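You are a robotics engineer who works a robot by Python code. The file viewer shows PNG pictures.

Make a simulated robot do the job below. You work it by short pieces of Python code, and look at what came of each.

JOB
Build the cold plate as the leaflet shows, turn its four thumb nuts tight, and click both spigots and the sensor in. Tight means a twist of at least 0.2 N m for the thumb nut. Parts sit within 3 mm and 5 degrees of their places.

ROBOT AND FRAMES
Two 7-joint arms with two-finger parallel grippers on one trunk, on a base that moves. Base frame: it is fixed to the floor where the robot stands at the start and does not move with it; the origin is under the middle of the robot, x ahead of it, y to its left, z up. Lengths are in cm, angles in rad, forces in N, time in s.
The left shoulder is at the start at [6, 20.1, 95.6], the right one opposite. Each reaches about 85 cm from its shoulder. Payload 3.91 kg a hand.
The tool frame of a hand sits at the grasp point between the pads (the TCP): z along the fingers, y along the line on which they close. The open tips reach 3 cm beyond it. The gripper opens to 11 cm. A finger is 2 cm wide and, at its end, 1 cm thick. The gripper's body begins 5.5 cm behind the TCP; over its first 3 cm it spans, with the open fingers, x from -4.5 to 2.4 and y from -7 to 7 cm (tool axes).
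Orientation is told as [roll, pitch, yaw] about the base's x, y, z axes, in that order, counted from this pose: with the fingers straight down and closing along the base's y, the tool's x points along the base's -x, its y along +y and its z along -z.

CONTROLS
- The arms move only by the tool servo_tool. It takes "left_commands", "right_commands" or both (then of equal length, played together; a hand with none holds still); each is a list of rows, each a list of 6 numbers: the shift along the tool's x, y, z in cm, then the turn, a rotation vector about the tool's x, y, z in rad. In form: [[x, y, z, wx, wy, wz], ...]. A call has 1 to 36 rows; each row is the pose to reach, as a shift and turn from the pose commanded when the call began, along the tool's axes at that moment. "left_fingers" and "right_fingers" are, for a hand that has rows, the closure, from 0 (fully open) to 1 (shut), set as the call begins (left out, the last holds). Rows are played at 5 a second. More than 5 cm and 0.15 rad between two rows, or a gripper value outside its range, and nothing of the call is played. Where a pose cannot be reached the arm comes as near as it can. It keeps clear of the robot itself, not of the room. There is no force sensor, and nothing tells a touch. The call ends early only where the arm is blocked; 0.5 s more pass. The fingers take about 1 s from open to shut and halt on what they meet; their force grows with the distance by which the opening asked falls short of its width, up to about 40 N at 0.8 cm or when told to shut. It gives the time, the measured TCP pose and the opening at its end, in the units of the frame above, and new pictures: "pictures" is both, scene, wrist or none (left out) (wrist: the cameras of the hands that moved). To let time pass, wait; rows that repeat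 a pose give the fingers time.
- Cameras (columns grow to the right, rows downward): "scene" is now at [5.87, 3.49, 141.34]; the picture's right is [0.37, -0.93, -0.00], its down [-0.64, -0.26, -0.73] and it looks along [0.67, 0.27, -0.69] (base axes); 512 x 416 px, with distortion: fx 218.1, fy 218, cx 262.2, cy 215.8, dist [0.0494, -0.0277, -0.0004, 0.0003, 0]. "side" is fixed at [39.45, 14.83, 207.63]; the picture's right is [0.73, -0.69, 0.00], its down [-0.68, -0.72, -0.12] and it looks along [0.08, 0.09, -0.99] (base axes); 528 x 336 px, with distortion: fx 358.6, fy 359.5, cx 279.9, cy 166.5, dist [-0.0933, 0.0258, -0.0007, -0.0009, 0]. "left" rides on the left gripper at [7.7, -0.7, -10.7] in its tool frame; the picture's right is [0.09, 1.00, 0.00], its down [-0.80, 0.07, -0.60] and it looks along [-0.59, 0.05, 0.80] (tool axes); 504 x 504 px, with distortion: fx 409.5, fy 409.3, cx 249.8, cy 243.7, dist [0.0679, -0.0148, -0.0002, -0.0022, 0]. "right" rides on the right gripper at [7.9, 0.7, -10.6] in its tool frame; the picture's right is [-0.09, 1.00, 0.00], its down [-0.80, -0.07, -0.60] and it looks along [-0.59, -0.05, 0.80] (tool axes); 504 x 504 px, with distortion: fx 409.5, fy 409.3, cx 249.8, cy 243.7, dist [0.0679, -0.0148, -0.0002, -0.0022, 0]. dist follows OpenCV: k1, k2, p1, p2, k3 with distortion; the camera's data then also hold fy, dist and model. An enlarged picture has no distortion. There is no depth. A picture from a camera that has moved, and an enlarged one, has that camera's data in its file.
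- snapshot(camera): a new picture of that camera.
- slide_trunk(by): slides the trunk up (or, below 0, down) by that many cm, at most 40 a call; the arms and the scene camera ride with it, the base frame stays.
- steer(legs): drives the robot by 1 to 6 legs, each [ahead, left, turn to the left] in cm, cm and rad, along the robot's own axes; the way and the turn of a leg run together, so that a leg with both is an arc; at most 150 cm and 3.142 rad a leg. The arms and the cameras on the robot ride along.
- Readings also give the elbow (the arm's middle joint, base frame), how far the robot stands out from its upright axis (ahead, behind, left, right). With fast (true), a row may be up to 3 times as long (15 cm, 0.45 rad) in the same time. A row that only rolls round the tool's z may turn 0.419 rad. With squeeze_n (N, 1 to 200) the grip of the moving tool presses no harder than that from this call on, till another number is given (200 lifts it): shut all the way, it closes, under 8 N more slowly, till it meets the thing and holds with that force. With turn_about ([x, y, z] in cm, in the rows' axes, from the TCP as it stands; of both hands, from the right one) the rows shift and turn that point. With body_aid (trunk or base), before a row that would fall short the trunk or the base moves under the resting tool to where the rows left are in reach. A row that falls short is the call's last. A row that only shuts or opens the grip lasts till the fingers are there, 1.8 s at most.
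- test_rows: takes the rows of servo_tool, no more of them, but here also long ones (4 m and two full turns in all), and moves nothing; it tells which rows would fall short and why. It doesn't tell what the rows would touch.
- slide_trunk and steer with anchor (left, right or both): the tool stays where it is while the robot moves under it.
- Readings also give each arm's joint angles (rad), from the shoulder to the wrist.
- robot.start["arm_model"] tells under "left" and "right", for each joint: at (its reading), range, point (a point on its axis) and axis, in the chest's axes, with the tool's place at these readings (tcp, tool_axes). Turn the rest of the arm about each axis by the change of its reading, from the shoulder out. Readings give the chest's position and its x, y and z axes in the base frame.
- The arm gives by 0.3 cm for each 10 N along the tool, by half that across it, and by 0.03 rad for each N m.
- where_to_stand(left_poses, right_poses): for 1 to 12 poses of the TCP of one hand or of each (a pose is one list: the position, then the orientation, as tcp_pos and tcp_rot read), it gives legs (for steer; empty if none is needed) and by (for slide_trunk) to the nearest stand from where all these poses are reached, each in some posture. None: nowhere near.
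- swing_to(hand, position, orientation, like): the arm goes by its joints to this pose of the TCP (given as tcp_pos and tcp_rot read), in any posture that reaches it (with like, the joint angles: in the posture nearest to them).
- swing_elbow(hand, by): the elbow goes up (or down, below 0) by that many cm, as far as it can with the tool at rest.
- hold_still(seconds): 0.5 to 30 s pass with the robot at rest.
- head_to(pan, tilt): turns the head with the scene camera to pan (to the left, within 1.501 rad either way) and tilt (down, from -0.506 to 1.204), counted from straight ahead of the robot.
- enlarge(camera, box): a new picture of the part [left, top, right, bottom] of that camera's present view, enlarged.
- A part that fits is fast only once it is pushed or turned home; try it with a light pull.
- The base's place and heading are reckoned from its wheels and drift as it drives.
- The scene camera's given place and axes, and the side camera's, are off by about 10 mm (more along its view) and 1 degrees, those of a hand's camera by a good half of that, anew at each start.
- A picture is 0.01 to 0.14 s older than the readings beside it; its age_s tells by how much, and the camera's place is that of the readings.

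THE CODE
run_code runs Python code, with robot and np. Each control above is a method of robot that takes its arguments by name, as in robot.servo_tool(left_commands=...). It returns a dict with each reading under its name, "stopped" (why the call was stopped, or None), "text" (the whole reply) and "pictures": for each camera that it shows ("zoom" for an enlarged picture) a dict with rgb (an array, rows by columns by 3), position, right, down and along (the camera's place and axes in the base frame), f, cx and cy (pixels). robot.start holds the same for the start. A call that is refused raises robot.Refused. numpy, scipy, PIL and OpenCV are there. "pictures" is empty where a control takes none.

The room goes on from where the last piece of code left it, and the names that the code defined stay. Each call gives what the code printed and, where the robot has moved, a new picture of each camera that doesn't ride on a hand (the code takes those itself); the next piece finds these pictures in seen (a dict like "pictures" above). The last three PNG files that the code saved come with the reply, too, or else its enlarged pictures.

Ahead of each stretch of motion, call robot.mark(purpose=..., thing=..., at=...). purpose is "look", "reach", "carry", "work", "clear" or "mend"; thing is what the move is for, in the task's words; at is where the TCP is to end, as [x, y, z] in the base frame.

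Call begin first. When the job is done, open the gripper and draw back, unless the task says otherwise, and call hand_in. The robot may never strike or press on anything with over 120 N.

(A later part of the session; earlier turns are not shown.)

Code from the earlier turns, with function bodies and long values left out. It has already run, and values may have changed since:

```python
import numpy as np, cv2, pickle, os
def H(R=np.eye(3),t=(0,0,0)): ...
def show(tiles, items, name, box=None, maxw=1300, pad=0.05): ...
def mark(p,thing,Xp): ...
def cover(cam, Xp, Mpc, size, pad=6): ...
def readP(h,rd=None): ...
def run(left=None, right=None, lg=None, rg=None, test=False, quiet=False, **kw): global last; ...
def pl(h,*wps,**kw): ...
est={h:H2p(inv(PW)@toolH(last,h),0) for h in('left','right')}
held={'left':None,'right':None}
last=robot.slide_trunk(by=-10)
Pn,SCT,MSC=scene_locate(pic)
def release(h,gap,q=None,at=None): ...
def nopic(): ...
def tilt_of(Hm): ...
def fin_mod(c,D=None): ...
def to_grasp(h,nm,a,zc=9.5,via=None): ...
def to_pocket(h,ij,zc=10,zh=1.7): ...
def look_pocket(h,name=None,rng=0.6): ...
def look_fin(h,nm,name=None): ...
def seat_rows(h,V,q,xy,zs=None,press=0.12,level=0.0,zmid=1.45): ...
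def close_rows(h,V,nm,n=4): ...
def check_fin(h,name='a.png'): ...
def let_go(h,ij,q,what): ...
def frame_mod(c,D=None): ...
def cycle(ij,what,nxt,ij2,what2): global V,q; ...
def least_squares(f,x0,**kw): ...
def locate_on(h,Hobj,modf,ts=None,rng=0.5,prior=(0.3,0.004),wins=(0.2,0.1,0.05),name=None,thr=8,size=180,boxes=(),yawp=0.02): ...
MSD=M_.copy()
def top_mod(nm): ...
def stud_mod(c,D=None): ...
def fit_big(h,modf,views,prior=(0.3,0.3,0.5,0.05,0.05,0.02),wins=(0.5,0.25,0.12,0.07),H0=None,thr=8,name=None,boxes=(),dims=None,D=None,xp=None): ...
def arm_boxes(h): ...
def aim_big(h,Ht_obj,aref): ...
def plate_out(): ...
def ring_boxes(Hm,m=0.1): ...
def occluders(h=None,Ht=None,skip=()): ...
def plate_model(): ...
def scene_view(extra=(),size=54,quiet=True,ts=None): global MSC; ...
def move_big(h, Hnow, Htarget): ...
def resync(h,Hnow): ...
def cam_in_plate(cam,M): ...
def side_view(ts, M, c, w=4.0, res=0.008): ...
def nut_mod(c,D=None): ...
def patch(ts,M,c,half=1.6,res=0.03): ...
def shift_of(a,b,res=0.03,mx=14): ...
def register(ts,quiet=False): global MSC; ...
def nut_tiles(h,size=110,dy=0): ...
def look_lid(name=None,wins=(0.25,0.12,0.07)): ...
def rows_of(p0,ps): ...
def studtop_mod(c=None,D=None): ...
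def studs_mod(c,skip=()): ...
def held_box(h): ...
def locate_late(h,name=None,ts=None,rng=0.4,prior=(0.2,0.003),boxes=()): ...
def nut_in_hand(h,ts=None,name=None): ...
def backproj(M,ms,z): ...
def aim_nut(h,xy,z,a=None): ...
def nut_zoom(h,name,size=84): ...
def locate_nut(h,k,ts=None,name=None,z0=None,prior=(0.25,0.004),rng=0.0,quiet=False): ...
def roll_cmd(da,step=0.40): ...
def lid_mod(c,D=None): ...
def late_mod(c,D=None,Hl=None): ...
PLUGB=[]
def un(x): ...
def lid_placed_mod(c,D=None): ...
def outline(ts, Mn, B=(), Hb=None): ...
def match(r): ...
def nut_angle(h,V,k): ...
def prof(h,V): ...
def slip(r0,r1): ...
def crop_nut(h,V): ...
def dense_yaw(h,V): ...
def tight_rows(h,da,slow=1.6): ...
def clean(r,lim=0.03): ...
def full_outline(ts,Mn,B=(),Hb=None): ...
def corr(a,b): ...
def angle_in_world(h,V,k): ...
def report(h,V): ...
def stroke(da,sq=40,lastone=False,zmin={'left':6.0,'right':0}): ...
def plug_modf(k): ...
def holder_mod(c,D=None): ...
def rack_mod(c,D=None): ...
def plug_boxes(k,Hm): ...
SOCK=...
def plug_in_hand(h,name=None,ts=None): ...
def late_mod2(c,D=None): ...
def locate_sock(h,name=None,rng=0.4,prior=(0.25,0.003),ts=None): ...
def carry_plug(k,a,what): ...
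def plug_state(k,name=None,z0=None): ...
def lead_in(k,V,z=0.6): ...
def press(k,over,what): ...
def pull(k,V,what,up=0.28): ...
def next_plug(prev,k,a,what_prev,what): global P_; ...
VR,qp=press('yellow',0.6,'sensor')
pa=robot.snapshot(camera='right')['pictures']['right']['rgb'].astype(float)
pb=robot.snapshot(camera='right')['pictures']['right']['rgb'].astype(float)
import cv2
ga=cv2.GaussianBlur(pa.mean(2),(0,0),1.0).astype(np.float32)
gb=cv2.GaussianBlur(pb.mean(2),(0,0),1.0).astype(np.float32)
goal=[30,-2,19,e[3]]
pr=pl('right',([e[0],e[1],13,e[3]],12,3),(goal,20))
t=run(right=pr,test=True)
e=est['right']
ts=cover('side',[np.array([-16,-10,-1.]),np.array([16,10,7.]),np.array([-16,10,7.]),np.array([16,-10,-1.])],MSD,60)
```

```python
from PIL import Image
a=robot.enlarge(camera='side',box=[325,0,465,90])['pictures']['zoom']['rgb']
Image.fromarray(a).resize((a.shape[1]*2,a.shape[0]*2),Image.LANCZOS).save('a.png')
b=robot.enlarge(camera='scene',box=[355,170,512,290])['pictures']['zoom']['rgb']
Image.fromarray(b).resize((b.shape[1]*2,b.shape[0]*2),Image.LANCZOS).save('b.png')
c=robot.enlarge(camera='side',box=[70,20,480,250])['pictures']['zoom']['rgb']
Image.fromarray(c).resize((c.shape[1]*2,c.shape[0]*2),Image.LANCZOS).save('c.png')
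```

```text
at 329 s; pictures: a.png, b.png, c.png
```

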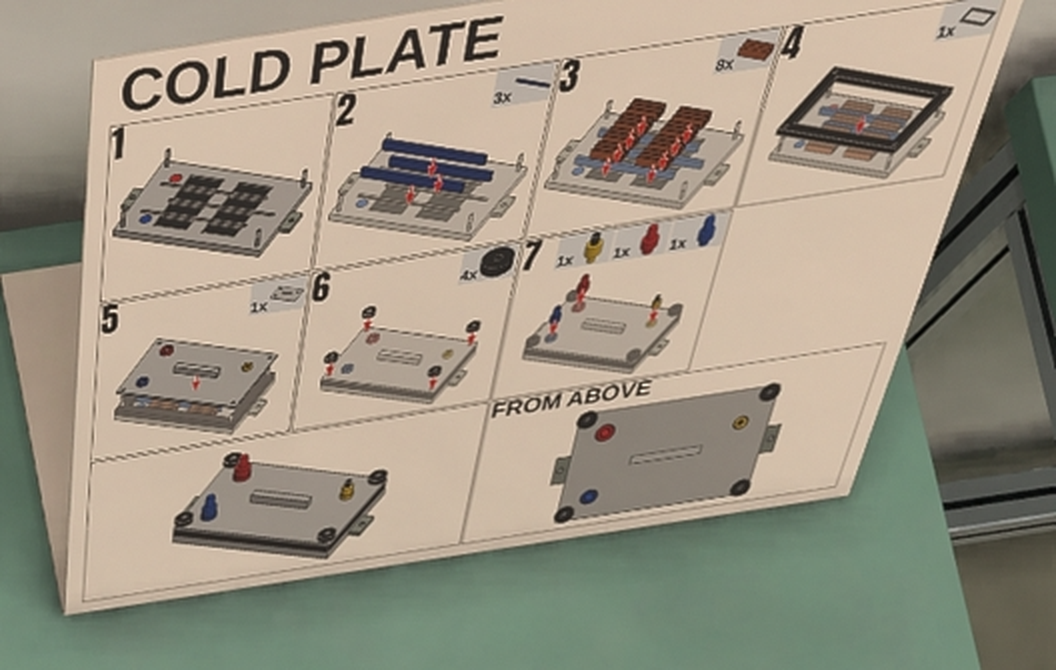

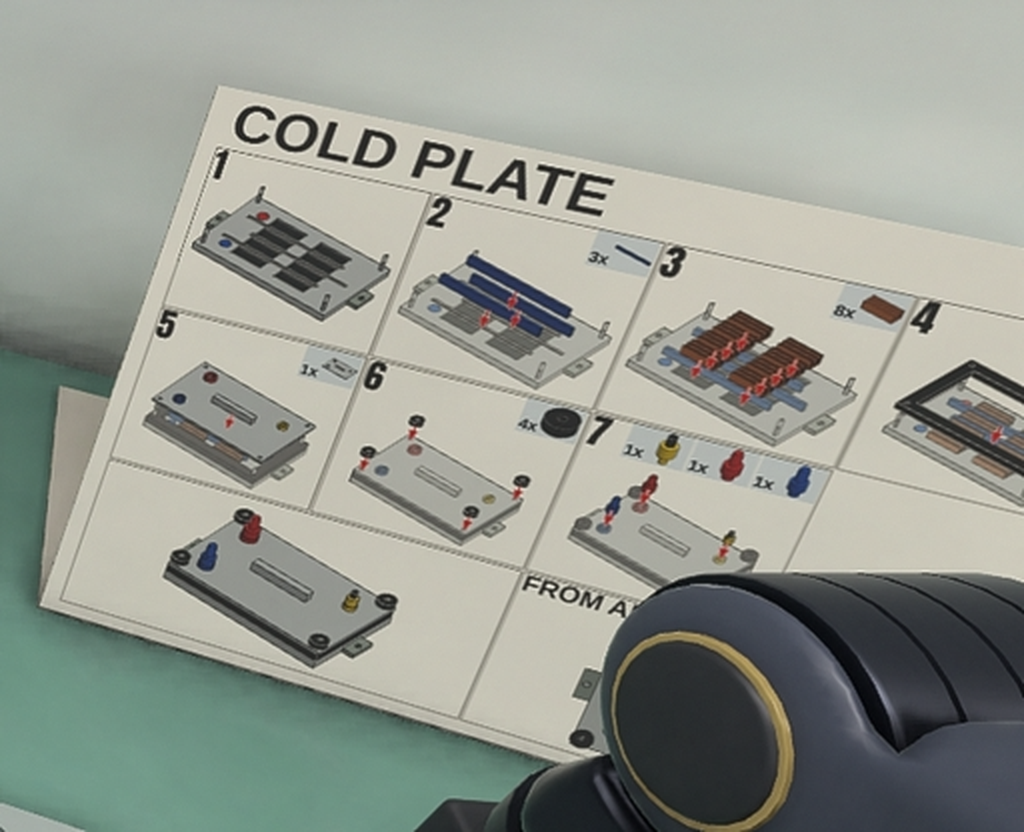

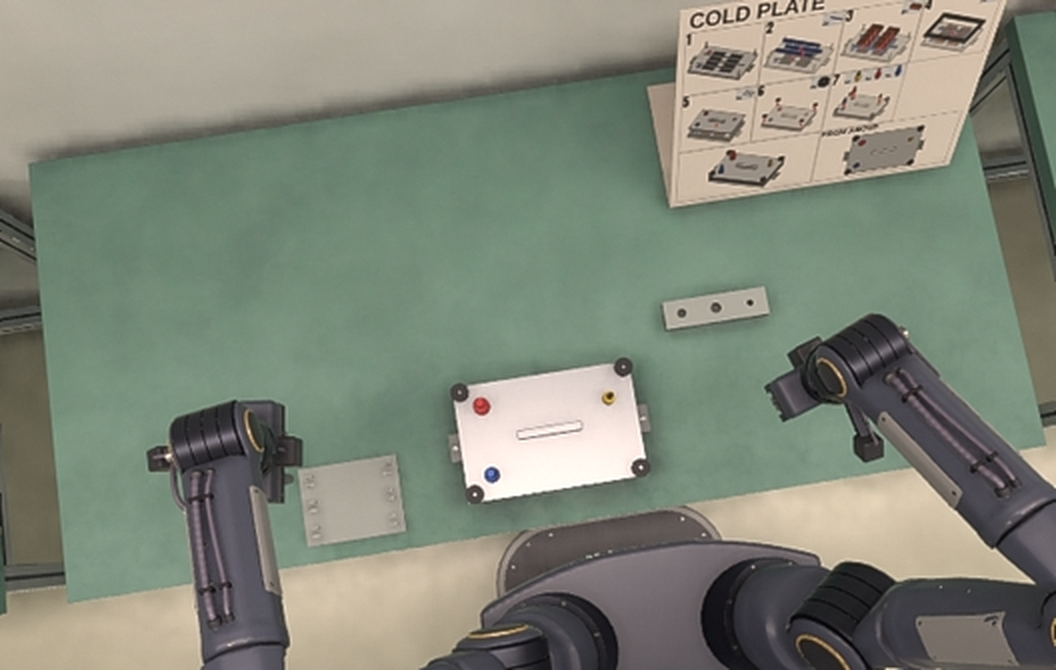

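Request:
hand_in()

```text
Handed in.
```

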